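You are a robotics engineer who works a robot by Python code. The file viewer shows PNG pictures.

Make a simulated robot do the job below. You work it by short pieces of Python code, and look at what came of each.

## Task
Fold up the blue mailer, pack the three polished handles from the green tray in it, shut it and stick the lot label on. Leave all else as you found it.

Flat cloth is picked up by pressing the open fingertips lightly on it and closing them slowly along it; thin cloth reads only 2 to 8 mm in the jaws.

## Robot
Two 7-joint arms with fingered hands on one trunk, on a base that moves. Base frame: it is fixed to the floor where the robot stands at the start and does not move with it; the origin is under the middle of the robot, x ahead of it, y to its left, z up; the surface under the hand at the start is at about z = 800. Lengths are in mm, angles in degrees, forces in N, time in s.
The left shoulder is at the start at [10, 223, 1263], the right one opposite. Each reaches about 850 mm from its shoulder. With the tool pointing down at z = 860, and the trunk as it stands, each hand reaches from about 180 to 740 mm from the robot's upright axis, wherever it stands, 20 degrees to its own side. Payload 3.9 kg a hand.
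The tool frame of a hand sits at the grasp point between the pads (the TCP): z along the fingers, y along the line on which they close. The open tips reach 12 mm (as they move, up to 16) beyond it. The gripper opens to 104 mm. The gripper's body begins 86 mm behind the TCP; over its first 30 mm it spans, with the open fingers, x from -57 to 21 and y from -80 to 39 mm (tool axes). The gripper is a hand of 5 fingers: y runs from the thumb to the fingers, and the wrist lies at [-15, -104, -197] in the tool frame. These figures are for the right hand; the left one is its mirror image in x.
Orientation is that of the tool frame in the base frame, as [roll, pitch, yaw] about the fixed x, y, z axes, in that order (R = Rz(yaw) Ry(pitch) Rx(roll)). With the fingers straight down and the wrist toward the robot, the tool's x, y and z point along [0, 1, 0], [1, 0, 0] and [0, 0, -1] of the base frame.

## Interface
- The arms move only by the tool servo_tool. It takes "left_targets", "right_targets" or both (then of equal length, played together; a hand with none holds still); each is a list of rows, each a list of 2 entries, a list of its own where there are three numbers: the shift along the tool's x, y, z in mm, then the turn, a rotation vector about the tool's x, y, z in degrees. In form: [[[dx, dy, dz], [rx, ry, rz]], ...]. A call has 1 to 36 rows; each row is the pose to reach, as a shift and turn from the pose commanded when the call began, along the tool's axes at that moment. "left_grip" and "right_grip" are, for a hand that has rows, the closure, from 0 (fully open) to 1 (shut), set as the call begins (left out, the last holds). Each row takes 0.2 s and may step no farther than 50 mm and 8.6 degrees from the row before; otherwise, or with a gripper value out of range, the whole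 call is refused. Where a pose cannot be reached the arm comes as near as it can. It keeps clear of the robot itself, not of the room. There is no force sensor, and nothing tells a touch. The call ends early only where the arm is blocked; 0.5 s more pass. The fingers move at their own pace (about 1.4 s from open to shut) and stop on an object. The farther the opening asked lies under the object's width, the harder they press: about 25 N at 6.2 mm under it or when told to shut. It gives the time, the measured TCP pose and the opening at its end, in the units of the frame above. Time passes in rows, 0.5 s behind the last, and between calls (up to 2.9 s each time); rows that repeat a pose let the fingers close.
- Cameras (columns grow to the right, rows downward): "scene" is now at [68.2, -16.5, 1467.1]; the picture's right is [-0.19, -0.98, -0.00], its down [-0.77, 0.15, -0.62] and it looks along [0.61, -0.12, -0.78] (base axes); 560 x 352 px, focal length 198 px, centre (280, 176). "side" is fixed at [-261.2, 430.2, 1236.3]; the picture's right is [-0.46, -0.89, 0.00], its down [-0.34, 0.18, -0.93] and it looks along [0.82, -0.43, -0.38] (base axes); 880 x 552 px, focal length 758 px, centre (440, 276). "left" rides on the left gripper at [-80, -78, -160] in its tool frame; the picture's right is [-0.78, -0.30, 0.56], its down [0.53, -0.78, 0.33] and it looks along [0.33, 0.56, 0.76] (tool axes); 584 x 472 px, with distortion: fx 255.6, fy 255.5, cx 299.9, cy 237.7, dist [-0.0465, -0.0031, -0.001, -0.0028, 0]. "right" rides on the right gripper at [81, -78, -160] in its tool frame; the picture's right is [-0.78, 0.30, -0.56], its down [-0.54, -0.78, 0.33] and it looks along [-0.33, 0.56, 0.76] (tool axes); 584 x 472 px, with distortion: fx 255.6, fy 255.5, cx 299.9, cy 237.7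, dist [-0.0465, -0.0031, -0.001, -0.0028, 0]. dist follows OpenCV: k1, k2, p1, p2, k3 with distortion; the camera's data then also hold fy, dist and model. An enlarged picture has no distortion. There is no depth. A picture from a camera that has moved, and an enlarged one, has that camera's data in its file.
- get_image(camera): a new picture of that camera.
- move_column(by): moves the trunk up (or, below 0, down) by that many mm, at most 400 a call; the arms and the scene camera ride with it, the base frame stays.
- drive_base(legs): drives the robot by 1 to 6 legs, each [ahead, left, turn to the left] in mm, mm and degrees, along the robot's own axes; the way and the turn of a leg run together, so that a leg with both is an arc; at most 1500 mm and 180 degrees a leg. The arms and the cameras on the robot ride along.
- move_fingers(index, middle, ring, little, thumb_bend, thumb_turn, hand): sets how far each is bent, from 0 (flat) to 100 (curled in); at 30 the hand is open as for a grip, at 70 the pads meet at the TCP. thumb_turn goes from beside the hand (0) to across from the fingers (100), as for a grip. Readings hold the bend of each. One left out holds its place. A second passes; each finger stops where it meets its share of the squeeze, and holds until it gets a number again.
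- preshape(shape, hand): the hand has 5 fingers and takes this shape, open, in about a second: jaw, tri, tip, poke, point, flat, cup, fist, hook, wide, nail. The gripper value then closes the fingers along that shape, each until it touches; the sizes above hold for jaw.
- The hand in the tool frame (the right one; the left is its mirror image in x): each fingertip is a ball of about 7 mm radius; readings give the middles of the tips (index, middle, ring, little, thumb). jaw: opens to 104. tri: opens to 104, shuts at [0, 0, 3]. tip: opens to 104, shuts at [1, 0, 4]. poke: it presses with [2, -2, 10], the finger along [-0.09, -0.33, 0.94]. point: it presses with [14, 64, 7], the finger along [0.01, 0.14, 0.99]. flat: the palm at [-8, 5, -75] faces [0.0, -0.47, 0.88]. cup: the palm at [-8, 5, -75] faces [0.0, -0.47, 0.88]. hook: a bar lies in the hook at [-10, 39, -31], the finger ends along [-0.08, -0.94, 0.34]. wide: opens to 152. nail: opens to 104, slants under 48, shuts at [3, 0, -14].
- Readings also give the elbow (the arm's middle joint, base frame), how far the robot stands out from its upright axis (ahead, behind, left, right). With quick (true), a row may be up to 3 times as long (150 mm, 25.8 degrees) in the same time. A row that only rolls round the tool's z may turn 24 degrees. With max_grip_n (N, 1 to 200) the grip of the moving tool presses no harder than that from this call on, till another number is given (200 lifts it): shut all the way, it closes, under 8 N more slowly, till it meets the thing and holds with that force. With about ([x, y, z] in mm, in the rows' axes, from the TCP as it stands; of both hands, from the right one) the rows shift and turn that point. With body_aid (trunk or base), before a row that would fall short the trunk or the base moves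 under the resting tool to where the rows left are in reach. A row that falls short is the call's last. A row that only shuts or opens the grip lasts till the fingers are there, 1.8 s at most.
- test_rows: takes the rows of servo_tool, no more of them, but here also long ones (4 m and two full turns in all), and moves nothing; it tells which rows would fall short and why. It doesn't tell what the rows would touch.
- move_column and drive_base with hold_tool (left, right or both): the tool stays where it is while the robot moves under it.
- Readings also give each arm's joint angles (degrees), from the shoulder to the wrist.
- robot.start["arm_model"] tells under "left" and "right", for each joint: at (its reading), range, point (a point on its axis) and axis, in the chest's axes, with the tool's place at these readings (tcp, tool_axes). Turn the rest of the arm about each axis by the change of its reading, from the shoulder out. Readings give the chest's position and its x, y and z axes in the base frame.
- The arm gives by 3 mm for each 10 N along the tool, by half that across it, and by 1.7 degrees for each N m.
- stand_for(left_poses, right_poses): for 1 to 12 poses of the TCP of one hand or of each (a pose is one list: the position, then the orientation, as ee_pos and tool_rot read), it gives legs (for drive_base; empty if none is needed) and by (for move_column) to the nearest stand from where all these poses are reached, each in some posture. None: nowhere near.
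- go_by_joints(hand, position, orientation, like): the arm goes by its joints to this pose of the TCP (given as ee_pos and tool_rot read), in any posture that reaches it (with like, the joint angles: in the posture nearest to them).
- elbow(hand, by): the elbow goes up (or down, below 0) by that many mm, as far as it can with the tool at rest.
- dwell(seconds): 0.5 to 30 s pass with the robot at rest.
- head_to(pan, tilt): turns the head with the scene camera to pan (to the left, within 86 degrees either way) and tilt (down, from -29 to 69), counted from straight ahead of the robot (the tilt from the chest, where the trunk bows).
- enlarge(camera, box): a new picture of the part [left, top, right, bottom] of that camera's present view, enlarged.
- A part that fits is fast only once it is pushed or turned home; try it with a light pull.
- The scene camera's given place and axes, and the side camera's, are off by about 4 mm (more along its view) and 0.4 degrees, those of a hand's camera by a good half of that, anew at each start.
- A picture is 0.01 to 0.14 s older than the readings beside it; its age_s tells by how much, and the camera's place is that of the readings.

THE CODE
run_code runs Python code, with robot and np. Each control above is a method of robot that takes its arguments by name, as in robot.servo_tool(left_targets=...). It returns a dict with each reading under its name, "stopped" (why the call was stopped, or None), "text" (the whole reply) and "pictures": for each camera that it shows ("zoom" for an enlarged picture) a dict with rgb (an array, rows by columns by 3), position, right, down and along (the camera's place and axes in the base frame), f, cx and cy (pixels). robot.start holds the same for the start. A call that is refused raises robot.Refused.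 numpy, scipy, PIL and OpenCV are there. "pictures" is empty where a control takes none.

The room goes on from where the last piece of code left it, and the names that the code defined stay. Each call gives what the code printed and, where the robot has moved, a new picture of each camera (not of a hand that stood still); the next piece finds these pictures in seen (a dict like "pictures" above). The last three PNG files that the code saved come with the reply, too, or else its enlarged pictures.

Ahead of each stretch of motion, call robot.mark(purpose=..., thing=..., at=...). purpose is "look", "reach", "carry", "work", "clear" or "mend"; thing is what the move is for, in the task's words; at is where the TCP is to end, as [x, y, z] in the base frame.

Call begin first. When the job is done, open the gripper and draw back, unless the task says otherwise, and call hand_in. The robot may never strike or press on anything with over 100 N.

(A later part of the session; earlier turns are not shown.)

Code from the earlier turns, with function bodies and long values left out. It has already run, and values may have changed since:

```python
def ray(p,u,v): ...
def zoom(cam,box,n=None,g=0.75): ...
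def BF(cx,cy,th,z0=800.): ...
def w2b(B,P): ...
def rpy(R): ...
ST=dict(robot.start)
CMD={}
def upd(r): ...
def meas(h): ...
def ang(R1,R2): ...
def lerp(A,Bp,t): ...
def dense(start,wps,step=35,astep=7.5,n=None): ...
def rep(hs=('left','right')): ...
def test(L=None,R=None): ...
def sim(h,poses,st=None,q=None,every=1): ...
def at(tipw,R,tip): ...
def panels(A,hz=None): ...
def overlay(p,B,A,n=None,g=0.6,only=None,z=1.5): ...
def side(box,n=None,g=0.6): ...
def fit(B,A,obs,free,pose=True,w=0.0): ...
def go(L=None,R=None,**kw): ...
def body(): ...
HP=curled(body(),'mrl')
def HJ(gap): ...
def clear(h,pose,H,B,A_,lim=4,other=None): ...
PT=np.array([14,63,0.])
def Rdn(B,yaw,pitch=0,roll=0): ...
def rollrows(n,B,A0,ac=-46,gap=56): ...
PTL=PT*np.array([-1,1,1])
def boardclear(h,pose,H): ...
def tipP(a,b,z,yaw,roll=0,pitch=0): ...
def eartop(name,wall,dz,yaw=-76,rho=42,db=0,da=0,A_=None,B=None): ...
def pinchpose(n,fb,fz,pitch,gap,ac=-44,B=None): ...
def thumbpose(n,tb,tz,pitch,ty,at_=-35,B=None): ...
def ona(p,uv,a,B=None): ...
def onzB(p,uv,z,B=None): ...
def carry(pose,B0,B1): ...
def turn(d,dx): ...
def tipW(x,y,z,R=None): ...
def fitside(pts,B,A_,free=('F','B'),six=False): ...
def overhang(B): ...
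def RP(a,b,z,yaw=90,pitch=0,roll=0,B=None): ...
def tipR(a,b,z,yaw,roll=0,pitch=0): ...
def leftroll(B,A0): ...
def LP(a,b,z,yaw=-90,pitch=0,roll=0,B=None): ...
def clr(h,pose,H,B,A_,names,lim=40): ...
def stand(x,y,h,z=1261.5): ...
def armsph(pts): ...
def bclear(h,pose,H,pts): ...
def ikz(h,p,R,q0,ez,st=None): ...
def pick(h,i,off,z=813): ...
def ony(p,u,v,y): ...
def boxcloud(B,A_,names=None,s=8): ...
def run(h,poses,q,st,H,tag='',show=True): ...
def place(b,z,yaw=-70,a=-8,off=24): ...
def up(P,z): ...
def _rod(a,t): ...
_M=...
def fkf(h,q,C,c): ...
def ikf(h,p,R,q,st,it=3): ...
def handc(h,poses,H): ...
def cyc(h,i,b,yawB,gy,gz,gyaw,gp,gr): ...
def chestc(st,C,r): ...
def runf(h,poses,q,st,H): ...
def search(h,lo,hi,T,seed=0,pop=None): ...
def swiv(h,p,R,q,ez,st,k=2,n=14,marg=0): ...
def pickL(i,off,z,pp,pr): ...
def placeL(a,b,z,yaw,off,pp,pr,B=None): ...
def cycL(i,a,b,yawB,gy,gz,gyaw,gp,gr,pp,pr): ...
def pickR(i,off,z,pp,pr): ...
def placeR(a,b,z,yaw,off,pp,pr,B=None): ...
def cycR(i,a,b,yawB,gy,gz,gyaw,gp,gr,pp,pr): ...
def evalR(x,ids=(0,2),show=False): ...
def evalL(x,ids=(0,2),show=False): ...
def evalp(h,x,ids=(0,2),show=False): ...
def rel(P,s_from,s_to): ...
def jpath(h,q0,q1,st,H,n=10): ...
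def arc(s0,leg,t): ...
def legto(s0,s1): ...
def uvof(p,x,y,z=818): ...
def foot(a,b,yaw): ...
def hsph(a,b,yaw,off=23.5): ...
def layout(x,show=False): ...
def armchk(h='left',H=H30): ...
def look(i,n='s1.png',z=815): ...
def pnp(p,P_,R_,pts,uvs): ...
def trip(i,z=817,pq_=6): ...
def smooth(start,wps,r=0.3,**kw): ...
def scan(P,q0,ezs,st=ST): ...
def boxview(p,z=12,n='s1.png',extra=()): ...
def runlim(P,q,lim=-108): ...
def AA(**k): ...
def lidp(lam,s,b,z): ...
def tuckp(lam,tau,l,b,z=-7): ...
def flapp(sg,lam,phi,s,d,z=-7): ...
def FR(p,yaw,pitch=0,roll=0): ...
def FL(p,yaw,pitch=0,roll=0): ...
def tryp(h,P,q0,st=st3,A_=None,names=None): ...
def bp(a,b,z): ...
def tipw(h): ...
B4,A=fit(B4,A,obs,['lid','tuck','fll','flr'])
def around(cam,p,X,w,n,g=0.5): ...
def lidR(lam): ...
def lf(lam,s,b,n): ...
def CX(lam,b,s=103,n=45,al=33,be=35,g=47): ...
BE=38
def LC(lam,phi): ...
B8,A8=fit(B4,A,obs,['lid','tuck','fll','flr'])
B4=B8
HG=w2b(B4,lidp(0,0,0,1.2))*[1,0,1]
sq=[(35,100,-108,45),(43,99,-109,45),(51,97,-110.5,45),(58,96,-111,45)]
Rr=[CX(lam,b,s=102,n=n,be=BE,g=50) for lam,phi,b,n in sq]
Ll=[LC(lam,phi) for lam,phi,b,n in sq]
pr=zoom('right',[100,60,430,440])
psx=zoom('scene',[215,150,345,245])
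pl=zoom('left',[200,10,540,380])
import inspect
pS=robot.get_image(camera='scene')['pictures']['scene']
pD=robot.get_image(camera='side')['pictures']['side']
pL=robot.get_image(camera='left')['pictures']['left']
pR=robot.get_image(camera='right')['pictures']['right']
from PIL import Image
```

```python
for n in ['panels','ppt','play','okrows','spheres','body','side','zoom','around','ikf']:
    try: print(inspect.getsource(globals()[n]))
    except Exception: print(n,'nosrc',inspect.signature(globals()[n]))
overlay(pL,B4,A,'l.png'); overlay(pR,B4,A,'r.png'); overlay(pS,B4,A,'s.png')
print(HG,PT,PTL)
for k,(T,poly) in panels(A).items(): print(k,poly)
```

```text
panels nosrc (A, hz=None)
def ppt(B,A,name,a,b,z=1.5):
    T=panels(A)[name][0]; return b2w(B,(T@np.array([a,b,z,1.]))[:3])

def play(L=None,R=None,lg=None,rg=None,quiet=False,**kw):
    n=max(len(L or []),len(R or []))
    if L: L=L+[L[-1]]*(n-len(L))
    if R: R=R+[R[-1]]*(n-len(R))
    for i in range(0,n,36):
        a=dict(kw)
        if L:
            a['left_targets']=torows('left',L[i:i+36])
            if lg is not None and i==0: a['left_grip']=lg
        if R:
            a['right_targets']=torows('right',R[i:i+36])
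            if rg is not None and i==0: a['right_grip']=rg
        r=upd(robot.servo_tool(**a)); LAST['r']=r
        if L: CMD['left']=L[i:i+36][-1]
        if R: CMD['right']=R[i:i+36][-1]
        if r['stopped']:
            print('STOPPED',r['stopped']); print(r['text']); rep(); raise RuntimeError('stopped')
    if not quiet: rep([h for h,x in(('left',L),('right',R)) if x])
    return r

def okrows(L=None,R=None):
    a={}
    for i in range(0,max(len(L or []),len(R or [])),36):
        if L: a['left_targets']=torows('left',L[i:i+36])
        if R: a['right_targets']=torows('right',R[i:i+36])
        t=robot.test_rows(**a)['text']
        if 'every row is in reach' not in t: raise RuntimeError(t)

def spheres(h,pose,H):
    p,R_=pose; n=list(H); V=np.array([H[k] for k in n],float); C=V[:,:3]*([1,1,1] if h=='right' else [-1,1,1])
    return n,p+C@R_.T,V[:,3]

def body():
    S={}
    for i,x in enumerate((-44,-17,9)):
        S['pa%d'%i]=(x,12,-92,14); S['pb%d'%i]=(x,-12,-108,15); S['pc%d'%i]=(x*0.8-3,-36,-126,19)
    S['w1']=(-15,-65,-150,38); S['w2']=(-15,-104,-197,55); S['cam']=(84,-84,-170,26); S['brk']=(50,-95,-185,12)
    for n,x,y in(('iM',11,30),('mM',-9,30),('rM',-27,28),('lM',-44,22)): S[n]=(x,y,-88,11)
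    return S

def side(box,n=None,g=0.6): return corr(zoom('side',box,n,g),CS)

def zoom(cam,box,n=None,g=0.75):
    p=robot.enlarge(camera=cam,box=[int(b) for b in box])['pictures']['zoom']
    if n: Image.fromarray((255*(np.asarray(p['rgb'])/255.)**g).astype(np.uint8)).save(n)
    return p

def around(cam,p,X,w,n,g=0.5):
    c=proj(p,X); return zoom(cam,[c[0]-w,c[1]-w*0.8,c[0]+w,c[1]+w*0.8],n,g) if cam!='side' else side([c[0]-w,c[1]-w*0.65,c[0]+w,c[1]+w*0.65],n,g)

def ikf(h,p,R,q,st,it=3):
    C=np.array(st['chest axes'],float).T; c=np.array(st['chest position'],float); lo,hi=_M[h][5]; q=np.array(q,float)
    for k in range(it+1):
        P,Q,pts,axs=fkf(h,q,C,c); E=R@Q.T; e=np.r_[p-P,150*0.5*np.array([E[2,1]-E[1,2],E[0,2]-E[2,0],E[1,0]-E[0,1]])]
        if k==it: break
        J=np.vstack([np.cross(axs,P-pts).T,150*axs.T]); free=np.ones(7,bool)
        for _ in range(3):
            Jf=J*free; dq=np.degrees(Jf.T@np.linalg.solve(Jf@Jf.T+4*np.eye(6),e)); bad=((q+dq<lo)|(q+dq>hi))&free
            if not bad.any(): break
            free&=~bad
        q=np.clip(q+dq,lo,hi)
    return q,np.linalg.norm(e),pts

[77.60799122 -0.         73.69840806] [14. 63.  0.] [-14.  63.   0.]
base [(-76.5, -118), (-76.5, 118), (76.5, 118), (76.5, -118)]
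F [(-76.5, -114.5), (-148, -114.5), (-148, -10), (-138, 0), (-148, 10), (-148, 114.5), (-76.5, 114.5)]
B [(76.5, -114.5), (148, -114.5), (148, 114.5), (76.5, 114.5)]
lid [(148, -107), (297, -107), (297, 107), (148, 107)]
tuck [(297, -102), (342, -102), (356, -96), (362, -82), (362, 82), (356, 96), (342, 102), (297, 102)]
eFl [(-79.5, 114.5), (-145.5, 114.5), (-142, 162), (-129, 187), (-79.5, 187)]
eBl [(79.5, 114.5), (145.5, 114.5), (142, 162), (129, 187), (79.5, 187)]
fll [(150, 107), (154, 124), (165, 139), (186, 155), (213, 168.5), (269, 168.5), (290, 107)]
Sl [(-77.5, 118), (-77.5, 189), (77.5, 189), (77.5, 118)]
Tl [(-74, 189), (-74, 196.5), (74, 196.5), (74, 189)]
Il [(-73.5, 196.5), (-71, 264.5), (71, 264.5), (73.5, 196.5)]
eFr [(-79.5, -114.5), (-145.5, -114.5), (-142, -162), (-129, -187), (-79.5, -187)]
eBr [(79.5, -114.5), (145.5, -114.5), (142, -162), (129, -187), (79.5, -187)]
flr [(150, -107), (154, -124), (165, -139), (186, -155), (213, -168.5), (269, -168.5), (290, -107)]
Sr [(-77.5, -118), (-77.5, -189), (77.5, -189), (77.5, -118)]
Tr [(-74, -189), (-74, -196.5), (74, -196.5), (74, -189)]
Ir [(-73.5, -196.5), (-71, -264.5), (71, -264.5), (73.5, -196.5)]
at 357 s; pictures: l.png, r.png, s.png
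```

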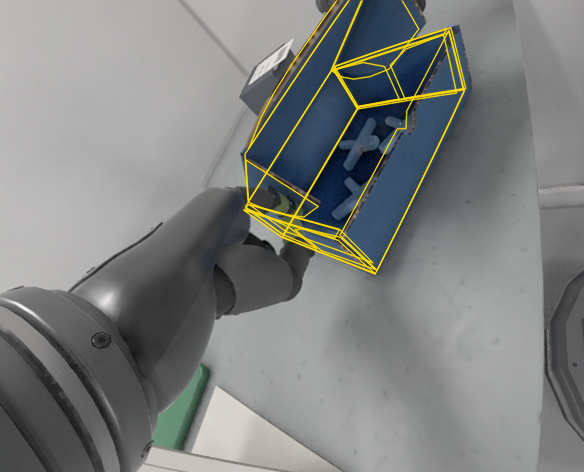

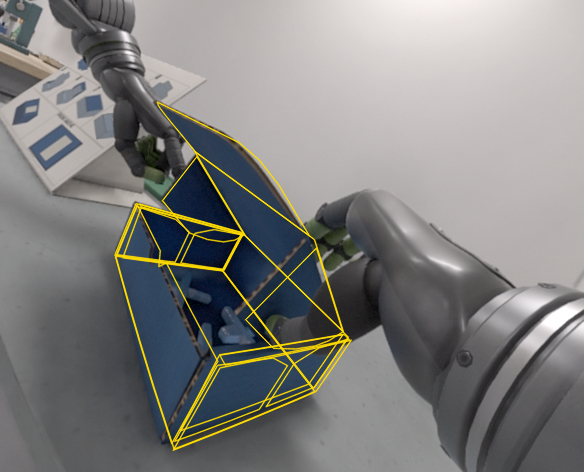

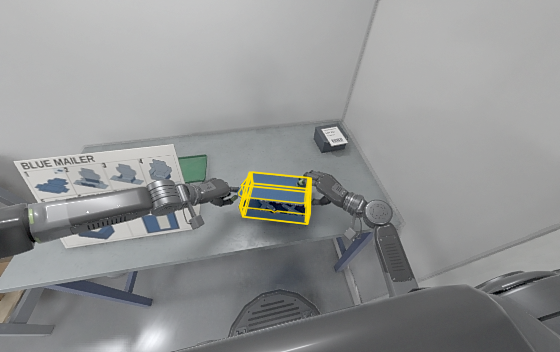

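```python
z1=zoom('left',[300,10,500,290],'s1.png',0.5)
z2=zoom('right',[90,180,370,460],'s2.png',0.5)
z3=side([340,190,570,380],'s3.png',0.5)
print(z1['rgb'].shape,z2['rgb'].shape,z3['rgb'].shape)
```

```text
(475, 584, 3) (475, 584, 3) (552, 880, 3)
at 357 s; pictures: s1.png, s2.png, s3.png
```

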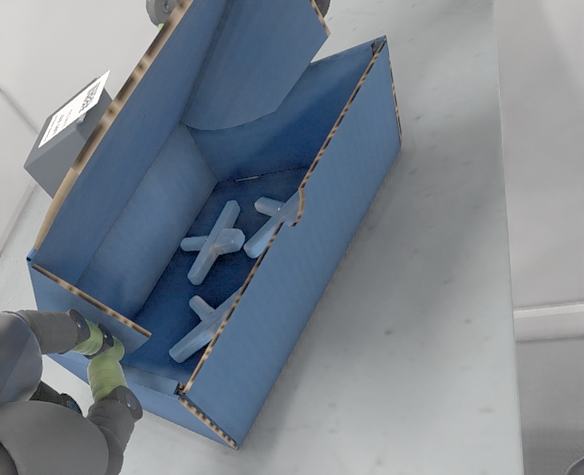

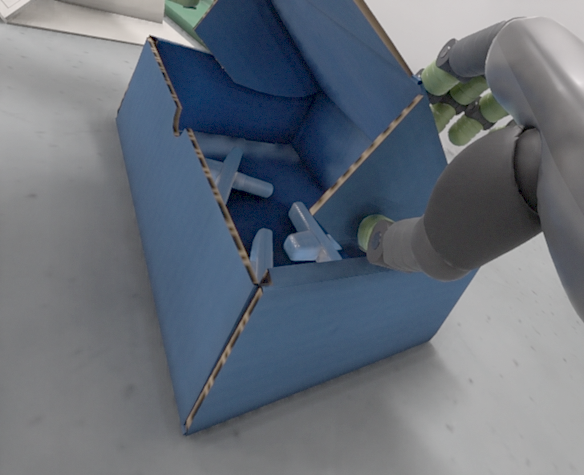

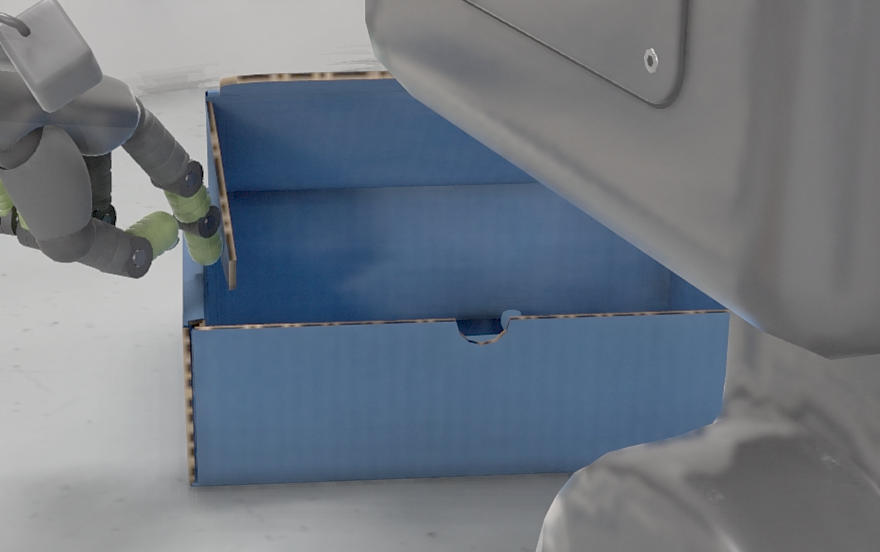

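```python
obs=[(z1,'base',(-77.5,118,0),(239,448)),(z1,'base',(-77.5,-118,0),(401,147)),(z1,'F',(-148,-114.5,1.5),(385,39)),(z1,'F',(-148,114.5,1.5),(188,392)),(z1,'F',(-138,0,1.5),(299,221)),
(z2,'base',(-77.5,-118,0),(186,434)),(z2,'F',(-148,-114.5,1.5),(255,285)),(z2,'F',(-148,114.5,1.5),(153,39)),(z2,'base',(77.5,-118,0),(431,341)),(z2,'F',(-138,0,1.5),(177,132)),
(z3,'base',(-77.5,118,0),(191,486)),(z3,'F',(-138,0,1.5),(484,343)),(z3,'F',(-148,114.5,1.5),(196,328))]
B5,_=fit(B4,A,obs,[])
fit(B4,A,obs[:5]+obs[10:],[]); fit(B4,A,obs[5:10],[])
rep()
print([ (k,v) for k,v in ST.items() if 'chest' in k or 'robot' in k])
```

```text
B [507.2  -4.7] -22.25 {'F': 90.0, 'B': 89.9, 'eBr': 90.0, 'lid': 56.0, 'flr': 97.0, 'eFr': 90.0, 'Sr': 90.0, 'Ir': 180.0, 'Dr': 0.0, 'eBl': 88.9, 'eFl': 88.7, 'tuck': 9.0, 'fll': 95.0, 'Sl': 90.0, 'Il': 180.0, 'Dl': 0.0} res mm [1.3, 2.6, 0.7, 3.8, -4.1, 4.7, -2.6, -0.4, -2.8, -1.1, -3.7, 8.1, 2.2, 1.3, -2.7, -0.4, -0.0, 3.5, 1.0, 2.2, -0.2, 2.9, -1.9, -1.1, -1.2, -0.0]
B [506.1  -6.5] -22.61 {'F': 90.0, 'B': 89.9, 'eBr': 90.0, 'lid': 56.0, 'flr': 97.0, 'eFr': 90.0, 'Sr': 90.0, 'Ir': 180.0, 'Dr': 0.0, 'eBl': 88.9, 'eFl': 88.7, 'tuck': 9.0, 'fll': 95.0, 'Sl': 90.0, 'Il': 180.0, 'Dl': 0.0} res mm [1.8, 1.0, 3.3, 1.9, -1.4, 2.4, -2.1, -1.9, -1.6, -2.5, 1.4, 2.6, -0.3, -1.1, 0.3, -0.2]
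B [510.3  -2.4] -22.41 {'F': 90.0, 'B': 89.9, 'eBr': 90.0, 'lid': 56.0, 'flr': 97.0, 'eFr': 90.0, 'Sr': 90.0, 'Ir': 180.0, 'Dr': 0.0, 'eBl': 88.9, 'eFl': 88.7, 'tuck': 9.0, 'fll': 95.0, 'Sl': 90.0, 'Il': 180.0, 'Dl': 0.0} res mm [-2.3, 1.8, 2.5, -2.2, -0.4, -1.1, -1.2, -0.2, 2.5, 0.3]
left pos [502.  168.  875.8] rpy [170.   -0.3  31.4] err [-1.2 -0.   0. ] aerr 0.4 gap 95.9 
   q [75.3, 46.0, -109.3, 103.6, 52.6, -18.3, 22.9] elbow [321.4, 530.2, 1190.2] 
   bend [29.0, 100.0, 100.0, 100.0, 98.0, 87.0] tips [[-14.6, 61.5, 0.5], [10.3, -7.0, -58.4], [24.4, -9.7, -63.8], [36.6, -9.2, -67.3], [-17.5, 31.5, -27.6]]
right pos [459.6 -86.4 916.3] rpy [133.9  -7.9 127.9] err [-0.3  2.6  1.2] aerr 0.4 gap 51.8 
   q [-11.7, 11.5, 9.8, 110.4, 85.3, -49.3, -62.5] elbow [6.9, -191.2, 942.3] 
   bend [51.0, 50.0, 50.0, 50.0, 50.0, 100.0] tips [[5.8, 32.6, 3.9], [-11.4, 32.9, 3.4], [-27.2, 34.6, 0.1], [-43.2, 36.7, -12.5], [0.2, -33.9, 3.0]]
[('robot x, y, heading', [54.4, 97.7, -2.6]), ('chest position', [26.5, 99.6, 1256.7]), ('chest axes', [[0.999, -0.0454, -0.0022], [0.0454, 0.999, -0.0006], [0.0023, 0.0005, 1.0]])]
at 357 s; pictures: none, as the robot has not moved
```

```python
Bold=B4
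B4=BF(507,-5.5,-22.4)
def HO(a=86,b=-70,z=62,al=32,be=32,g=104):
    a_,b_=np.radians([al,be]); z0=np.array([0,np.cos(b_),-np.sin(b_)]); ax=np.array([1.,0,0])
    y=ax*np.cos(a_)+z0*np.sin(a_); zz=z0*np.cos(a_)-ax*np.sin(a_); x=np.cross(y,zz)
    return at(bp(a,b,z),B4['R']@np.c_[x,y,zz],[6,g/2+7.3,3])
for al,be,b in((32,32,-70),(38,35,-65),(40,25,-55),(45,35,-60)):
    P=HO(86,b,62,al,be)
    print(al,be,b,P[0].round(),np.round(rpy(P[1])), 'ang from now',round(ang(P[1],CMD['right'][1])))
    for lam,tau in((45,10),(76,50),(88,50),(59,105)):
        print('   ',lam,tau,clr('right',P,HJ(104),B4,AA(lid=lam,tuck=tau,flr=88),['B','Sr','Tr','flr','lid','tuck'],25))
    sim('right',dense(CMD['right'],[P]),every=20)
```

```text
32 32 -70 [ 503. -114.  875.] [-148.  -58.   68.] ang from now 77
    45 10 {'B': (-0.6, 'iT'), 'lid': (7.6, 'iT'), 'flr': (7.6, 'tT'), 'Sr': (10.3, 'tT'), 'Tr': (9.2, 'tT')}
    76 50 {'B': (-0.6, 'iT'), 'lid': (7.2, 'iT'), 'flr': (9.2, 'tT'), 'Sr': (10.3, 'tT'), 'Tr': (9.2, 'tT')}
    88 50 {'B': (-0.6, 'iT'), 'lid': (7.1, 'iT'), 'flr': (13.9, 'tT'), 'Sr': (10.3, 'tT'), 'Tr': (9.2, 'tT')}
    59 105 {'B': (-0.6, 'iT'), 'lid': (7.4, 'iT'), 'flr': (8.3, 'tT'), 'Sr': (10.3, 'tT'), 'Tr': (9.2, 'tT')}
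0 tcp [464. -91. 911.] q [-10.  13.  10. 109.  81. -51. -52.] e 0.0 0.0 elb [  17. -200.  941.] wr [ 314. -242.  981.]
10 tcp [ 503. -114.  875.] q [ 15.  20.   4.  80.  74. -78.  12.] e 0.0 0.0 elb [ 145. -243.  966.] wr [ 442. -302.  980.]
38 35 -65 [ 507. -114.  879.] [-142.  -55.   68.] ang from now 80
    45 10 {'B': (-0.7, 'iT'), 'lid': (7.5, 'iT'), 'flr': (9.7, 'tT'), 'Sr': (15.9, 'lT'), 'Tr': (17.8, 'tT')}
    76 50 {'B': (-0.7, 'iT'), 'lid': (7.1, 'iT'), 'flr': (11.6, 'tT'), 'Sr': (15.9, 'lT'), 'Tr': (17.8, 'tT')}
    88 50 {'B': (-0.7, 'iT'), 'lid': (7.0, 'iT'), 'flr': (21.4, 'tT'), 'Sr': (15.9, 'lT'), 'Tr': (17.8, 'tT')}
    59 105 {'B': (-0.7, 'iT'), 'lid': (7.3, 'iT'), 'flr': (10.4, 'tT'), 'Sr': (15.9, 'lT'), 'Tr': (17.8, 'tT')}
0 tcp [464. -91. 912.] q [ -9.  13.   9. 109.  80. -51. -51.] e 0.0 0.0 elb [  18. -202.  941.] wr [ 316. -243.  983.]
10 tcp [ 507. -114.  879.] q [ 20.  21.   1.  75.  73. -84.  13.] e 0.0 0.0 elb [ 173. -248.  978.] wr [ 471. -303.  993.]
40 25 -55 [ 510. -109.  874.] [-140.  -65.   68.] ang from now 81
    45 10 {'B': (-0.8, 'iT'), 'lid': (7.4, 'iT'), 'flr': (7.9, 'tT'), 'Sr': (8.9, 'tT'), 'Tr': (8.1, 'tT')}
    76 50 {'B': (-0.8, 'iT'), 'lid': (7.0, 'iT'), 'flr': (9.4, 'tT'), 'Sr': (8.9, 'tT'), 'Tr': (8.1, 'tT')}
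    88 50 {'B': (-0.8, 'iT'), 'lid': (6.9, 'iT'), 'flr': (13.4, 'tT'), 'Sr': (8.9, 'tT'), 'Tr': (8.1, 'tT')}
    59 105 {'B': (-0.8, 'iT'), 'lid': (7.2, 'iT'), 'flr': (8.6, 'tT'), 'Sr': (8.9, 'tT'), 'Tr': (8.1, 'tT')}
0 tcp [464. -91. 911.] q [ -9.  14.   9. 109.  82. -51. -52.] e 0.0 0.0 elb [  20. -203.  941.] wr [ 318. -245.  981.]
10 tcp [ 510. -109.  874.] q [ 22.  21.  -0.  64.  85. -82.   3.] e 0.0 0.0 elb [ 182. -249.  982.] wr [ 476. -315.  952.]
45 35 -60 [ 512. -115.  882.] [-135.  -55.   68.] ang from now 84
    45 10 {'B': (-0.9, 'iT'), 'lid': (7.4, 'iT'), 'flr': (14.0, 'tT'), 'Sr': (21.0, 'lT')}
    76 50 {'B': (-0.9, 'iT'), 'lid': (7.0, 'iT'), 'flr': (18.3, 'tT'), 'Sr': (21.0, 'lT')}
    88 50 {'B': (-0.9, 'iT'), 'lid': (6.9, 'iT'), 'Sr': (21.0, 'lT')}
    59 105 {'B': (-0.9, 'iT'), 'lid': (7.3, 'iT'), 'flr': (14.6, 'tT'), 'Sr': (21.0, 'lT')}
0 tcp [464. -91. 912.] q [ -9.  14.   9. 109.  81. -51. -51.] e 0.0 0.0 elb [  19. -203.  941.] wr [ 317. -243.  985.]
11 tcp [ 512. -115.  882.] q [ 27.  22.  -2.  65.  76. -89.  10.] e 0.0 0.0 elb [ 205. -252.  996.] wr [ 503. -310.  992.]
at 357 s; pictures: none, as the robot has not moved
```

```python
print(np.round(_M['right'][5]),np.round(_M['left'][5]))
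TW=np.array([0,-84.,-14])
def TH(a,z,pitch,b=-72,yaw=0,tip=None): return at(bp(a,b,z),Rdn(B4,yaw,pitch),TW if tip is None else tip)
L0=CMD['left']; R0=CMD['right']
print('left tip box',w2b(B4,tipw('left')).round(1),'right thumb',w2b(B4,meas('right')[0]+meas('right')[1]@np.array(ST['right_fingertips'][4])).round(1),'idx',w2b(B4,tipw('right')).round(1))
Lw=[FL(bp(-28,140,105),-36,9),FL(bp(-20,150,190),-28,6),FL(bp(10,95,275),-14,4),TH(-92,240,3)]
Lr=smooth(L0,Lw,step=32)
def HOg(a,b,z,al,be,g): return HO(a,b,z,al,be,g)
Rw=[CX(46,-128,s=100,n=45,be=38,g=50),lerp(CX(30,-135,s=90,n=45,be=38,g=50),HO(100,-100,100,30,32,52),0.35),HO(100,-105,95,30,32,52)]
Rr=smooth(R0,Rw,n=len(Lr))
print(len(Lr))
for i,(l,r) in enumerate(zip(Lr,Rr)):
    o=[]
    for lam in(40,56):
        A_=AA(lid=lam,fll=88,flr=88)
        o.append((clear('left',l,HP,B4,A_,8)[:2],clear('right',r,HJ(52),B4,A_,5)[:2]))
    print(i,l[0].round(),r[0].round(),o)
st={'chest position':ST['chest position'],'chest axes':ST['chest axes']}
print(runf('left',Lr,ST['left_joint angles'],st,HP)); print(runf('right',Rr,ST['right_joint angles'],st,HP))
test(Lr,Rr)
```

```text
[[ -66.  -23. -147.    2. -164. -115. -172.]
 [ 170.  147.  147.  144.  164.  115.  172.]] [[ -66.  -23. -147.    2. -164. -115. -172.]
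 [ 170.  147.  147.  144.  164.  115.  172.]]
left tip box [-30.4 110.9  85.9] right thumb [ -26.9 -109.5   90.1] idx [ -2.9 -69.4 137.7]
14
0 [512. 189. 895.] [459. -97. 923.] [([], [(-8, 'iD', 'lid'), (-6, 'mT', 'lid')]), ([], [(1, 'tT', 'flr')])]
1 [515. 196. 924.] [ 460. -104.  929.] [([], [(-6, 'mT', 'lid'), (-4, 'iD', 'lid')]), ([], [])]
2 [516. 196. 954.] [ 464. -109.  931.] [([], [(-7, 'iT', 'lid'), (-1, 'mT', 'lid')]), ([], [])]
3 [515. 189. 983.] [ 470. -113.  932.] [([], [(-1, 'iT', 'lid'), (3, 'mT', 'lid')]), ([], [])]
4 [ 514.  176. 1009.] [ 476. -117.  932.] [([], [(4, 'iT', 'lid')]), ([], [])]
5 [ 513.  158. 1033.] [ 482. -121.  932.] [([], []), ([], [])]
6 [ 510.  134. 1050.] [ 488. -125.  930.] [([], []), ([], [])]
7 [ 505.  105. 1057.] [ 494. -129.  928.] [([], []), ([], [])]
8 [ 500.   76. 1056.] [ 500. -132.  925.] [([], []), ([], [])]
9 [ 495.   46. 1054.] [ 505. -135.  921.] [([], []), ([], [])]
10 [ 489.   17. 1048.] [ 511. -139.  916.] [([], []), ([], [])]
11 [ 484.  -12. 1042.] [ 516. -142.  911.] [([], []), ([], [])]
12 [ 478.  -40. 1036.] [ 521. -145.  905.] [([], []), ([], [])]
13 [ 473.  -69. 1030.] [ 527. -148.  900.] [([], []), ([], [])]
(array([ 93.66247582,  -0.36075026, -99.84361823,  96.77822584,
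        51.82534385, -73.78901604,  86.46449346]), {'err': np.float64(0.06161555606581824), 'ab': np.float64(61.772103727214414), 'al': np.float64(122.95268293728202), 'ch': np.float64(160.75961556140294), 'jm': np.float64(22.63924974441226), 'dq': np.float64(10.20277863005159), 'w': np.float64(16.356298041777883), 'elb': array([ 400.,  286., 1274.])})
(array([ 19.20348593,  24.46146249,   3.51987505,  76.07631688,
        77.22843596, -78.15446592,  12.58884953]), {'err': np.float64(0.009351105900216242), 'ab': np.float64(487.12401462047023), 'al': np.float64(90.31699356619959), 'ch': np.float64(128.94379545201014), 'jm': np.float64(31.789911030817734), 'dq': np.float64(10.71751989219814), 'w': np.float64(50.45950702764421), 'elb': array([ 165., -266.,  983.])})
every row is in reach
left fingertips at the last pose, as now bent (base frame): [[523.0, -105.0, 1034.0], [466.0, -56.0, 1088.0], [468.0, -41.0, 1093.0], [474.0, -30.0, 1097.0], [492.0, -96.0, 1059.0]]
right fingertips at the last pose, as now bent (base frame): [[558.0, -139.0, 894.0], [556.0, -147.0, 880.0], [554.0, -158.0, 868.0], [555.0, -176.0, 859.0], [494.0, -147.0, 907.0]]
at 357 s; pictures: scene, side
```

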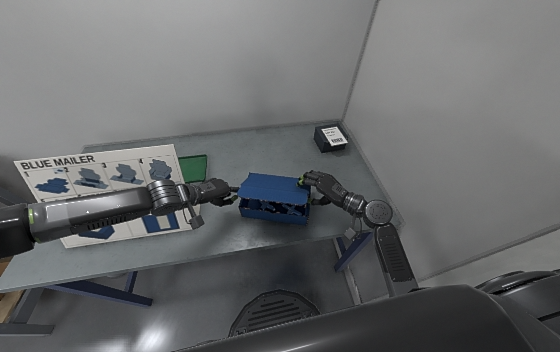

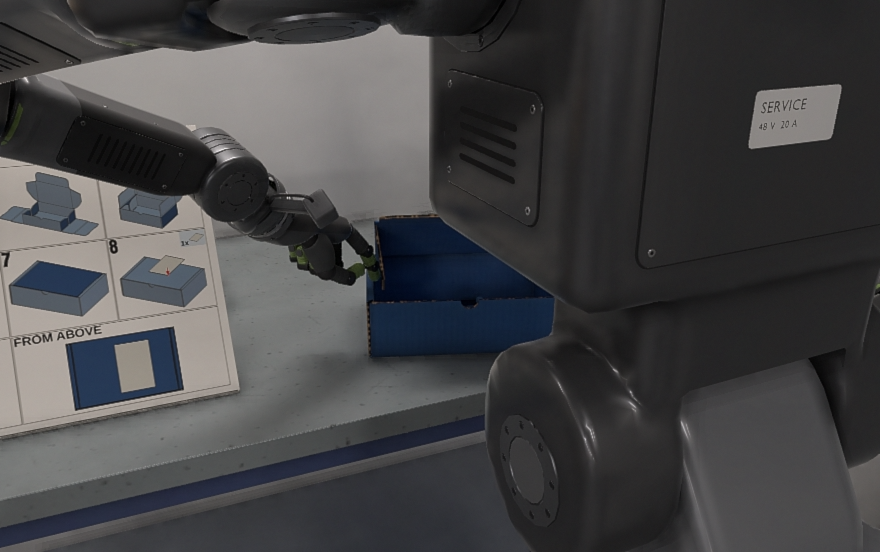

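```python
robot.mark(purpose='reach',thing='blue mailer lid tuck',at=Lr[-1][0].round().tolist())
r=go(Lr,Rr)
armchk()
```

```text
left pos [ 469.6  -69.3 1031. ] rpy [176.8  -0.5  67.5] err [-3.1 -0.   0.6] aerr 0.5 gap 95.9 
   q [93.8, 0.1, -99.7, 98.3, 51.2, -74.7, 87.2] elbow [403.6, 288.0, 1276.3] 
   bend [29.0, 100.0, 100.0, 100.0, 98.0, 87.0] tips [[-13.1, 61.7, 0.4], [10.3, -7.0, -58.4], [24.4, -9.7, -63.8], [36.6, -9.2, -67.3], [-17.5, 31.5, -27.6]]
right pos [ 526.1 -148.7  897.8] rpy [-150.   -58.1   67.8] err [-0.6 -0.4 -2.3] aerr 0.2 gap 52.1 
   q [18.7, 24.3, 3.3, 77.2, 77.1, -77.9, 13.1] elbow [162.1, -267.1, 979.5] 
   bend [51.0, 50.0, 50.0, 50.0, 50.0, 100.0] tips [[5.8, 32.6, 3.9], [-11.4, 32.9, 3.4], [-27.2, 34.6, 0.1], [-43.2, 36.7, -12.5], [0.2, -33.9, 3.0]]
arm-board 223 arm-lid 126 fk err [ 0.2 -0.1  0.2]
at 361 s; pictures: scene, right, left, side
```

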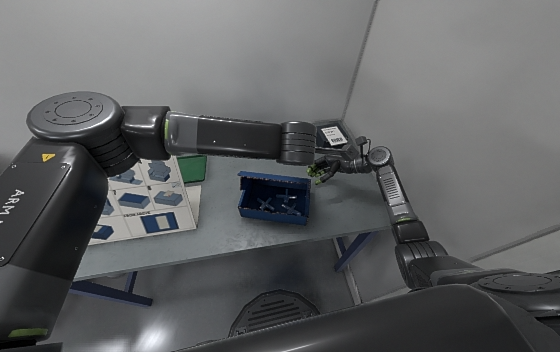

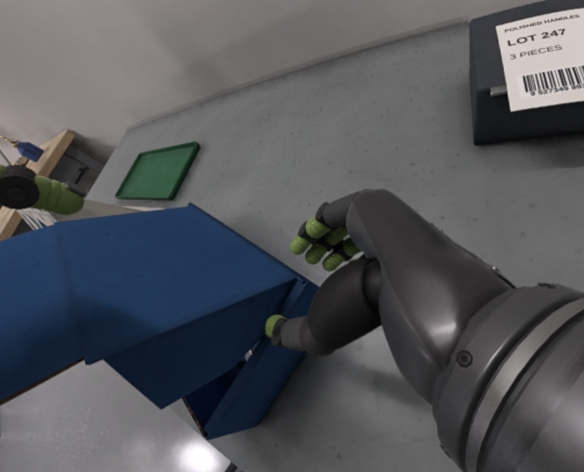

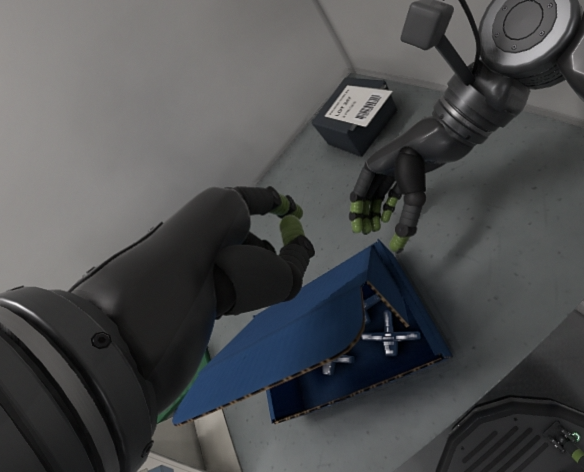

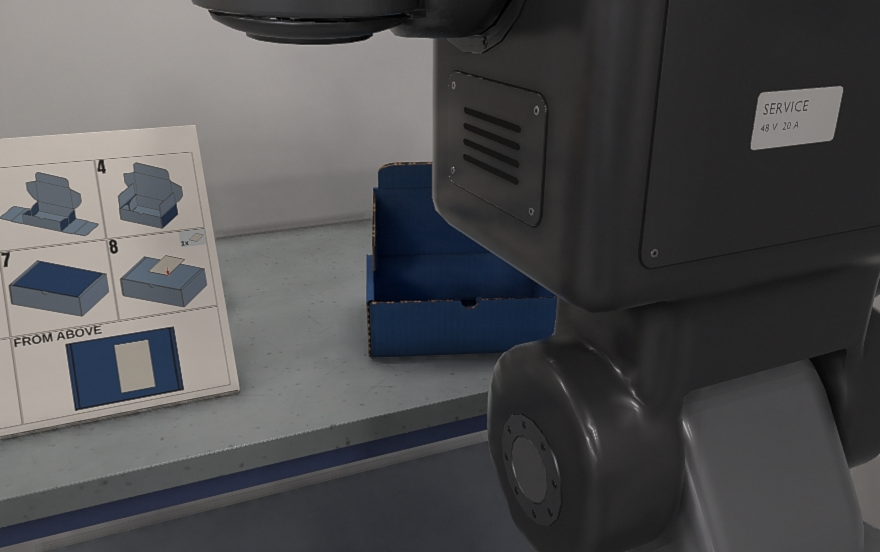

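```python
z1=zoom('left',[230,220,480,440],'s1.png',0.5)
z2=zoom('right',[60,190,350,450],'s2.png',0.5)
z3=side([330,140,570,380],'s3.png',0.5)
```

```text
at 361 s; pictures: s1.png, s2.png, s3.png
```

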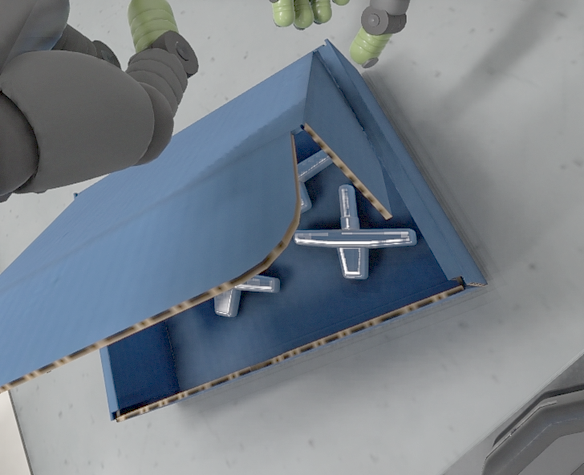

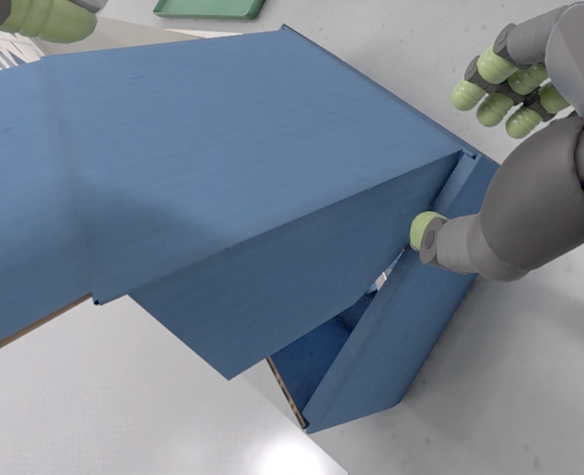

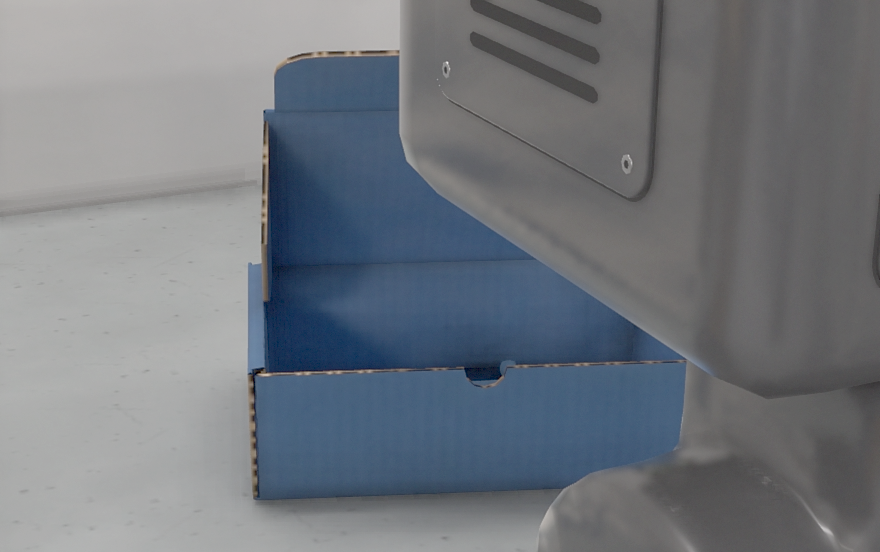

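```python
obs=[(z1,'F',(-148,-114.5,1.5),(464,286)),(z1,'F',(-148,114.5,1.5),(119,416)),(z1,'flr',(290,-107,1.5),(305,126)),(z1,'flr',(269,-168.5,1.5),(389,217)),(z1,'tuck',(297,-102,1.5),(294,131)),(z1,'tuck',(362,-82,1.5),(247,278)),(z1,'lid',(148,-107,0),(315,52)),
(z2,'lid',(297,-107,0),(97,304)),(z2,'flr',(269,-168.5,0),(229,380)),(z2,'lid',(148,-107,0),(463,151)),(z2,'F',(-148,-114.5,1.5),(305,426)),(z2,'base',(-77.5,-118,0),(402,403)),
(z3,'base',(-77.5,118,0),(254,499)),(z3,'F',(-138,0,1.5),(486,386)),(z3,'F',(-148,114.5,1.5),(258,375)),(z3,'lid',(297,107,1.5),(266,111)),(z3,'tuck',(362,82,1.5),(314,54)),(z3,'fll',(269,168.5,1.5),(267,250))]
B5,A5=fit(B4,AA(lid=45),obs,['lid','tuck','flr','fll'])
```

```text
B [509.  -7.] -22.97 {'F': 90.0, 'B': 89.9, 'eBr': 90.0, 'lid': 38.4, 'flr': 89.6, 'eFr': 90.0, 'Sr': 90.0, 'Ir': 180.0, 'Dr': 0.0, 'eBl': 88.9, 'eFl': 88.7, 'tuck': 12.1, 'fll': 90.1, 'Sl': 90.0, 'Il': 180.0, 'Dl': 0.0} res mm [-1.8, 2.4, -3.9, 2.1, -0.0, -1.3, -1.8, 2.1, -1.3, 1.3, -0.9, 0.6, -2.4, -1.9, 1.8, 0.6, 2.4, 1.7, 4.7, -2.6, 2.0, 3.3, 2.0, 3.6, 0.4, 1.3, -1.6, -2.0, -0.7, -1.9, -0.8, 0.0, 0.0, 0.1, -0.1, -3.2]
at 361 s; pictures: none, as the robot has not moved
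```

```python
B4=BF(508.3,-6.5,-22.8); A=AA(lid=38.4,tuck=12,flr=89,fll=89)
Lr=dense(CMD['left'],[TH(-50,252,3)],n=5)
Rr=smooth(CMD['right'],[HO(98,-80,72,30,32),HO(87,-74,62,30,32)],n=5)
for i,(l,r) in enumerate(zip(Lr,Rr)):
    print(i,clear('left',l,HP,B4,A,8)[:2],clear('right',r,HJ(min(104,60+15*i)),B4,A,6)[:3],clear('right',r,HJ(104),B4,A,6)[:3])
for g in (10,50,104,152): print(g,clear('left',Lr[-1],HJ(g),B4,A,12,other=('right',Rr[-1],HJ(104))))
robot.mark(purpose='reach',thing='blue mailer back wall and lid tuck',at=Rr[-1][0].round().tolist())
r=go(Lr,Rr,rg=0.0)
r=upd(robot.preshape(shape='wide',hand='left')); rep()
```

```text
0 [] [] []
1 [] [] []
2 [] [] []
3 [] [] []
4 [] [(0, 'iT', 'B'), (0, 'mT', 'B'), (2, 'rT', 'B')] [(0, 'iT', 'B'), (0, 'mT', 'B'), (2, 'rT', 'B')]
10 []
50 []
104 []
152 [(3, 'tT', 'tuck')]
left pos [ 511.   -86.2 1043.1] rpy [ 1.77e+02 -1.00e-01  6.71e+01] err [-1.3  0.1  0.7] aerr 0.1 gap 95.9 
   q [93.4, -1.9, -97.7, 88.2, 54.0, -71.0, 78.9] elbow [399.9, 273.2, 1274.2] 
   bend [29.0, 100.0, 100.0, 100.0, 98.0, 87.0] tips [[-13.1, 61.7, 0.4], [10.3, -7.0, -58.4], [24.4, -9.7, -63.8], [36.6, -9.2, -67.3], [-17.5, 31.5, -27.6]]
right pos [ 501.2 -115.5  873.8] rpy [-149.8  -58.2   67.1] err [-0.8  1.8 -0.2] aerr 0.2 gap 97.1 
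   q [12.2, 21.6, 2.8, 82.8, 75.1, -74.1, 13.8] elbow [133.0, -252.5, 962.5] 
   bend [31.0, 30.0, 30.0, 30.0, 35.0, 97.0] tips [[6.3, 57.2, 2.0], [-11.4, 58.3, 4.3], [-27.9, 60.1, 0.2], [-43.1, 56.5, -19.3], [-0.7, -59.8, 0.9]]
left pos [ 511.4  -86.3 1042.6] rpy [ 1.77e+02 -1.00e-01  6.71e+01] err [-0.9 -0.   0.2] aerr 0.1 gap 126.6 
   q [93.4, -1.9, -97.7, 88.1, 54.0, -70.9, 78.9] elbow [400.0, 272.1, 1274.5] 
   bend [15.0, 20.0, 17.0, 15.0, 0.0, 83.0] tips [[-6.2, 82.2, -13.8], [10.9, 76.5, -10.0], [28.1, 77.0, -13.6], [46.5, 68.1, -28.1], [-0.6, -80.4, -11.9]]
right pos [ 501.4 -115.2  873.4] rpy [-149.8  -58.2   67.1] err [-0.6  2.1 -0.6] aerr 0.2 gap 97.1 
   q [12.2, 21.6, 2.8, 82.8, 75.1, -74.0, 13.8] elbow [130.9, -248.8, 964.8] 
   bend [31.0, 30.0, 30.0, 30.0, 35.0, 97.0] tips [[6.3, 57.2, 2.0], [-11.4, 58.3, 4.3], [-27.9, 60.1, 0.2], [-43.1, 56.5, -19.3], [-0.7, -59.8, 0.9]]
at 364 s; pictures: scene, right, left, side
```

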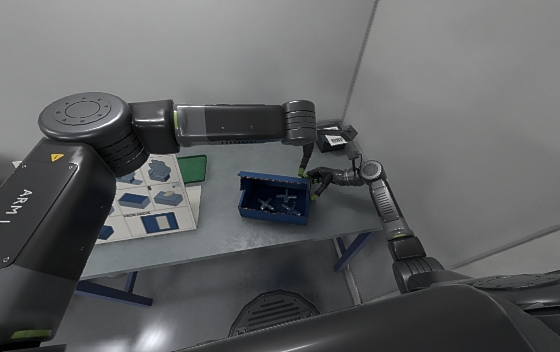

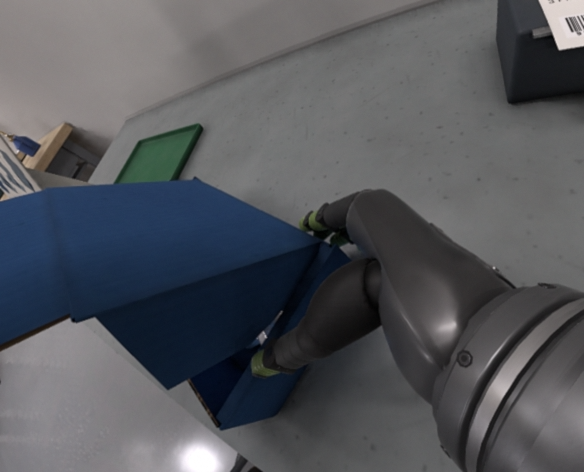

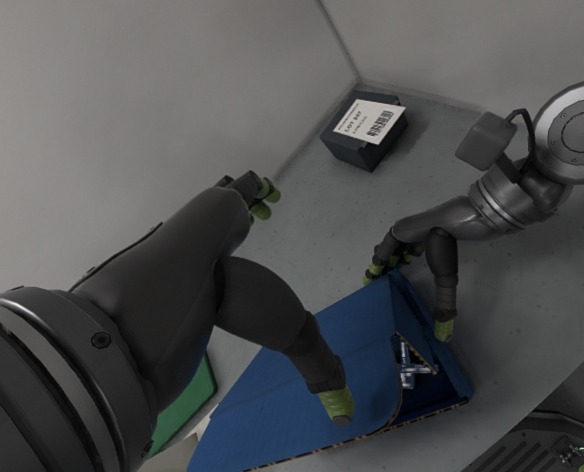

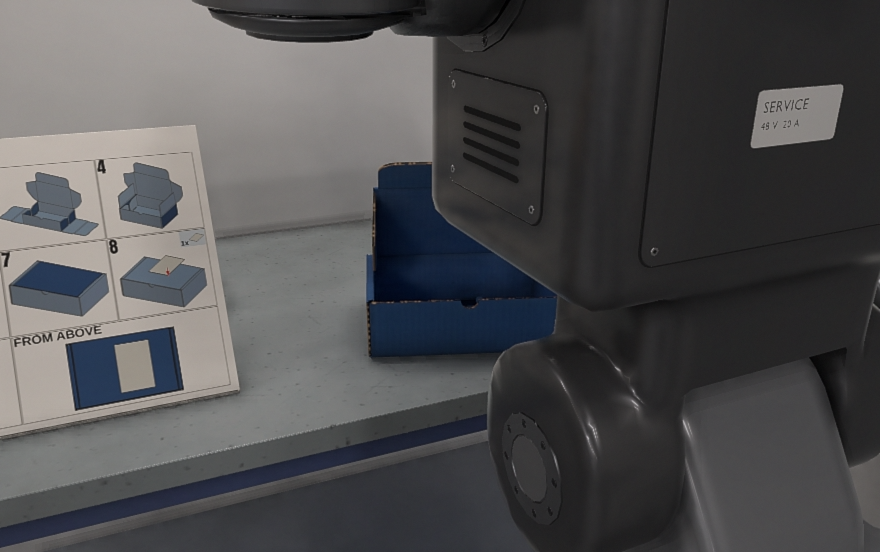

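```python
TW=np.array([-0.6,-80.4,-11.9])
HW=body()
for n,(x,y,z) in zip('imrl',[(6.2,82.2,-13.8),(-10.9,76.5,-10),(-28.1,77,-13.6),(-46.5,68.1,-28.1)]):
    HW[n+'T']=(x,y,z,7.5); HW[n+'D']=(x,y-7,z-17,8.5); HW[n+'P']=(x,y-22,z-37,9.5)
HW.update(tT=(0,-80.4,-11.9,8.3),tI=(0,-67,-30,10),tM=(0,-52,-58,13),t1=(0,-44,-80,17),t2=(0,-44,-102,18))
def TK(lam,tau,l,pitch,b=-74,zz=-8.3,yaw=0): return at(tuckp(lam,tau,l,b,zz),Rdn(B4,yaw,pitch),TW)
plan=[(39,12,53,3),(50,13,54,3),(64,17,54,4),(74,28,53,8),(76,50,51,16),(72,70,49,24),(64,88,47,32),(59,106,45,40),(66,100,45,42)]
q=ST['left_joint angles']; st={'chest position':ST['chest position'],'chest axes':ST['chest axes']}; prev=CMD['left']
for w in plan:
    P=TK(*w); q,d=runf('left',dense(prev,[P],step=15),q,st,HW); prev=P
    print(w,w2b(B4,tuckp(*w[:3],-74,-8.3)).round(),q.round(),'ch',round(d['ch']),'jm',round(d['jm']),'err',round(d['err'],1),d['elb'],clear('left',P,HW,B4,AA(lid=w[0],tuck=w[1]),8,other=('right',CMD['right'],HJ(104))))
z1=zoom('left',[280,330,400,450],'s1.png',0.6)
```

```text
(39, 12, 53, 3) [-52. -74. 231.] [ 92.  -2. -99.  88.  52. -70.  80.] ch 158 jm 21 err 0.0 [ 400.  272. 1263.] [(0, 'tT', 'tuck')]
(50, 13, 54, 3) [-81. -74. 204.] [  89.   -1. -102.   94.   47.  -71.   86.] ch 159 jm 22 err 0.0 [ 401.  280. 1250.] [(0, 'tT', 'tuck')]
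(64, 17, 54, 4) [-109.  -74.  158.] [  85.   -0. -106.   99.   39.  -72.   93.] ch 139 jm 23 err 0.0 [ 400.  284. 1224.] [(0, 'tT', 'tuck')]
(74, 28, 53, 8) [-121.  -74.  114.] [  81.   -0. -111.  100.   29.  -73.  100.] ch 116 jm 23 err 0.0 [ 396.  283. 1197.] [(0, 'tT', 'tuck')]
(76, 50, 51, 16) [-115.  -74.   89.] [  77.   -1. -116.  101.   16.  -75.  106.] ch 98 jm 22 err 0.0 [ 391.  281. 1178.] [(0, 'tT', 'tuck')]
(72, 70, 49, 24) [-104.  -74.   88.] [  77.   -1. -118.  101.    7.  -79.  111.] ch 88 jm 22 err 0.0 [ 390.  278. 1173.] [(0, 'tT', 'tuck')]
(64, 88, 47, 32) [-89. -74. 103.] [  78.   -2. -119.  103.   -0.  -83.  113.] ch 82 jm 21 err 0.0 [ 391.  276. 1177.] [(0, 'tT', 'tuck'), (7, 'tI', 'tuck')]
(59, 106, 45, 40) [-73. -74. 110.] [  77.   -3. -121.  102.   -8.  -87.  116.] ch 80 jm 20 err 0.0 [ 390.  272. 1176.] [(0, 'tT', 'tuck'), (5, 'tI', 'tuck')]
(66, 100, 45, 42) [-81. -74.  93.] [  75.   -3. -124.  101.  -12.  -89.  118.] ch 74 jm 20 err 0.0 [ 385.  269. 1162.] [(0, 'tT', 'tuck'), (6, 'tI', 'tuck')]
at 366 s; pictures: s1.png
```

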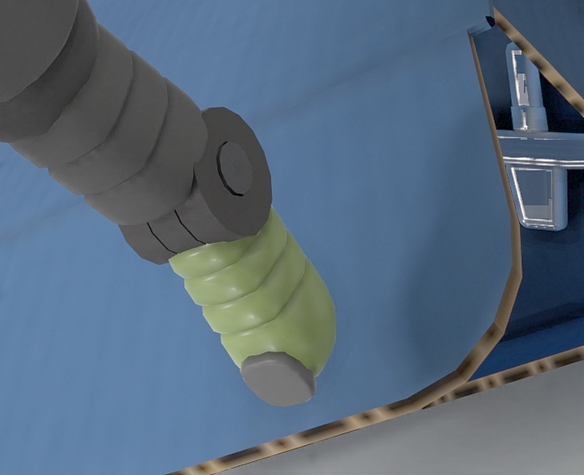

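```python
def tooly(h,p,uv,x):
    P,R=meas(h); o=R.T@(np.array(p['position'])-P); d=R.T@ray(p,*uv) if len(inspect.signature(ray).parameters)==3 else R.T@ray(p,uv)
    return o+d*(x-o[0])/d[0]
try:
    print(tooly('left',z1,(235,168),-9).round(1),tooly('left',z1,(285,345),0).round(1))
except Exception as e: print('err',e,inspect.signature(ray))
Lr=smooth(CMD['left'],[TK(*w) for w in plan[:4]],step=16)
print(len(Lr))
robot.mark(purpose='work',thing='blue mailer lid tuck',at=Lr[-1][0].round().tolist())
r=go(Lr); rep(['right'])
pR=robot.get_image(camera='right')['pictures']['right']; Image.fromarray((255*(pR['rgb']/255.)**0.6).astype(np.uint8)).save('r.png')
```

```text
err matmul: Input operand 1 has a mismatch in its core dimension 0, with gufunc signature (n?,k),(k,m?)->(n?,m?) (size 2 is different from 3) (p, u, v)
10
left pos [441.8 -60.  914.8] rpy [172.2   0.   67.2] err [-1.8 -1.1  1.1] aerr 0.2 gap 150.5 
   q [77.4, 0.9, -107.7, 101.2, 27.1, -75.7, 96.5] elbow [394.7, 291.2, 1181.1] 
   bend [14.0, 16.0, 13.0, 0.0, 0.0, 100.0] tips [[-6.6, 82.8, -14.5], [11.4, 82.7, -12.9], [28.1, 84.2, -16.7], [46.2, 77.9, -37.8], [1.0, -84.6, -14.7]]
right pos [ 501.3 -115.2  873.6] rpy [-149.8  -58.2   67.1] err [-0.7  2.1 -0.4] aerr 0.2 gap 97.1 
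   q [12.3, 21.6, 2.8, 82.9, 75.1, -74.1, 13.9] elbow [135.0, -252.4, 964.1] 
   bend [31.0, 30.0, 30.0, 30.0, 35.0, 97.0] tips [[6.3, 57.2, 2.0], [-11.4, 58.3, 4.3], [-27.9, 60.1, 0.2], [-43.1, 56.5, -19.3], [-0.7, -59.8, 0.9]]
at 368 s; pictures: scene, left, side, r.png
```

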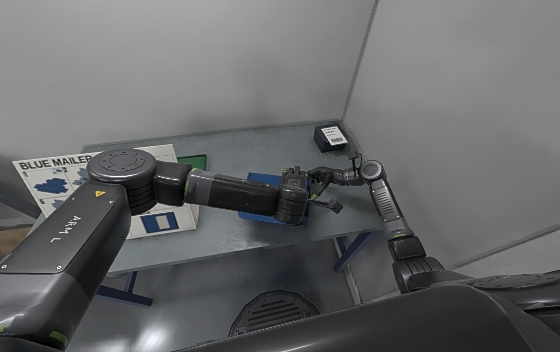

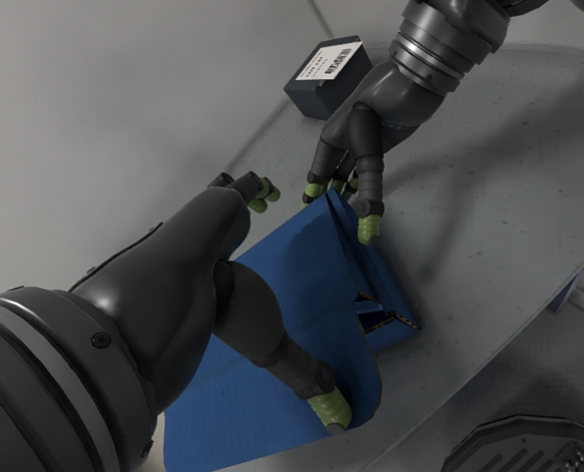

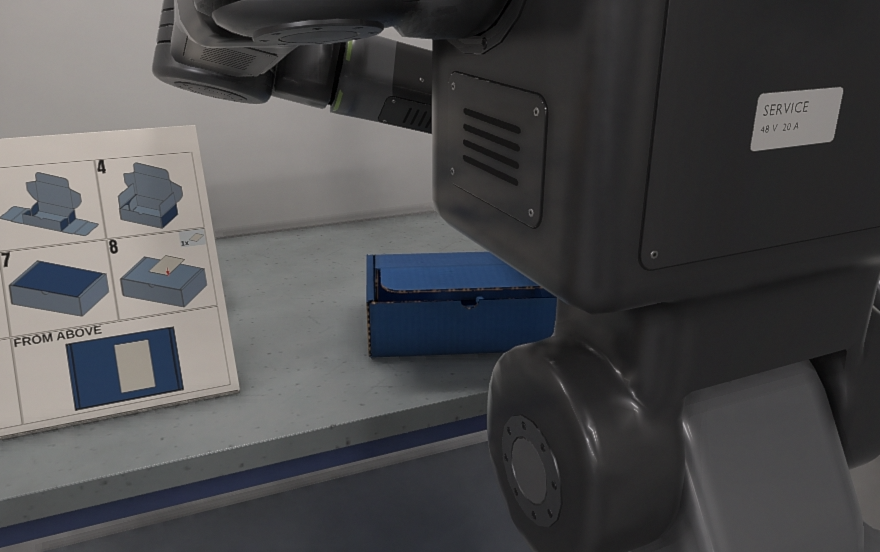

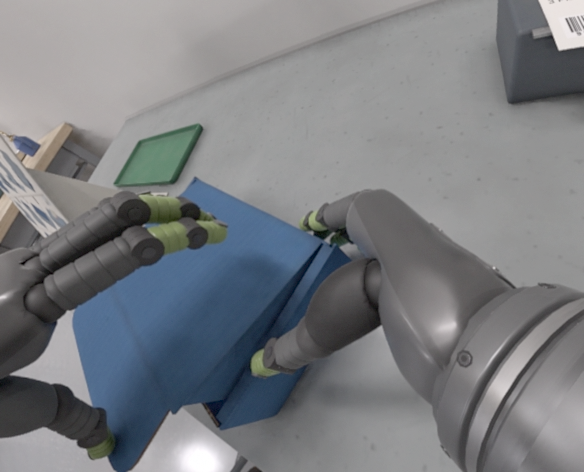

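```python
z1=zoom('left',[260,270,450,460],'s1.png',0.5)
z2=zoom('right',[50,330,250,472],'s2.png',0.5)
z3=side([350,235,520,365],'s3.png',0.5)
def thumbw(h): P,R=meas(h); return P+R@np.array(ST[h+'_fingertips'][4])
print(w2b(B4,thumbw('left')).round(1))
```

```text
[-126.4  -74.1  117.9]
at 371 s; pictures: s1.png, s2.png, s3.png
```

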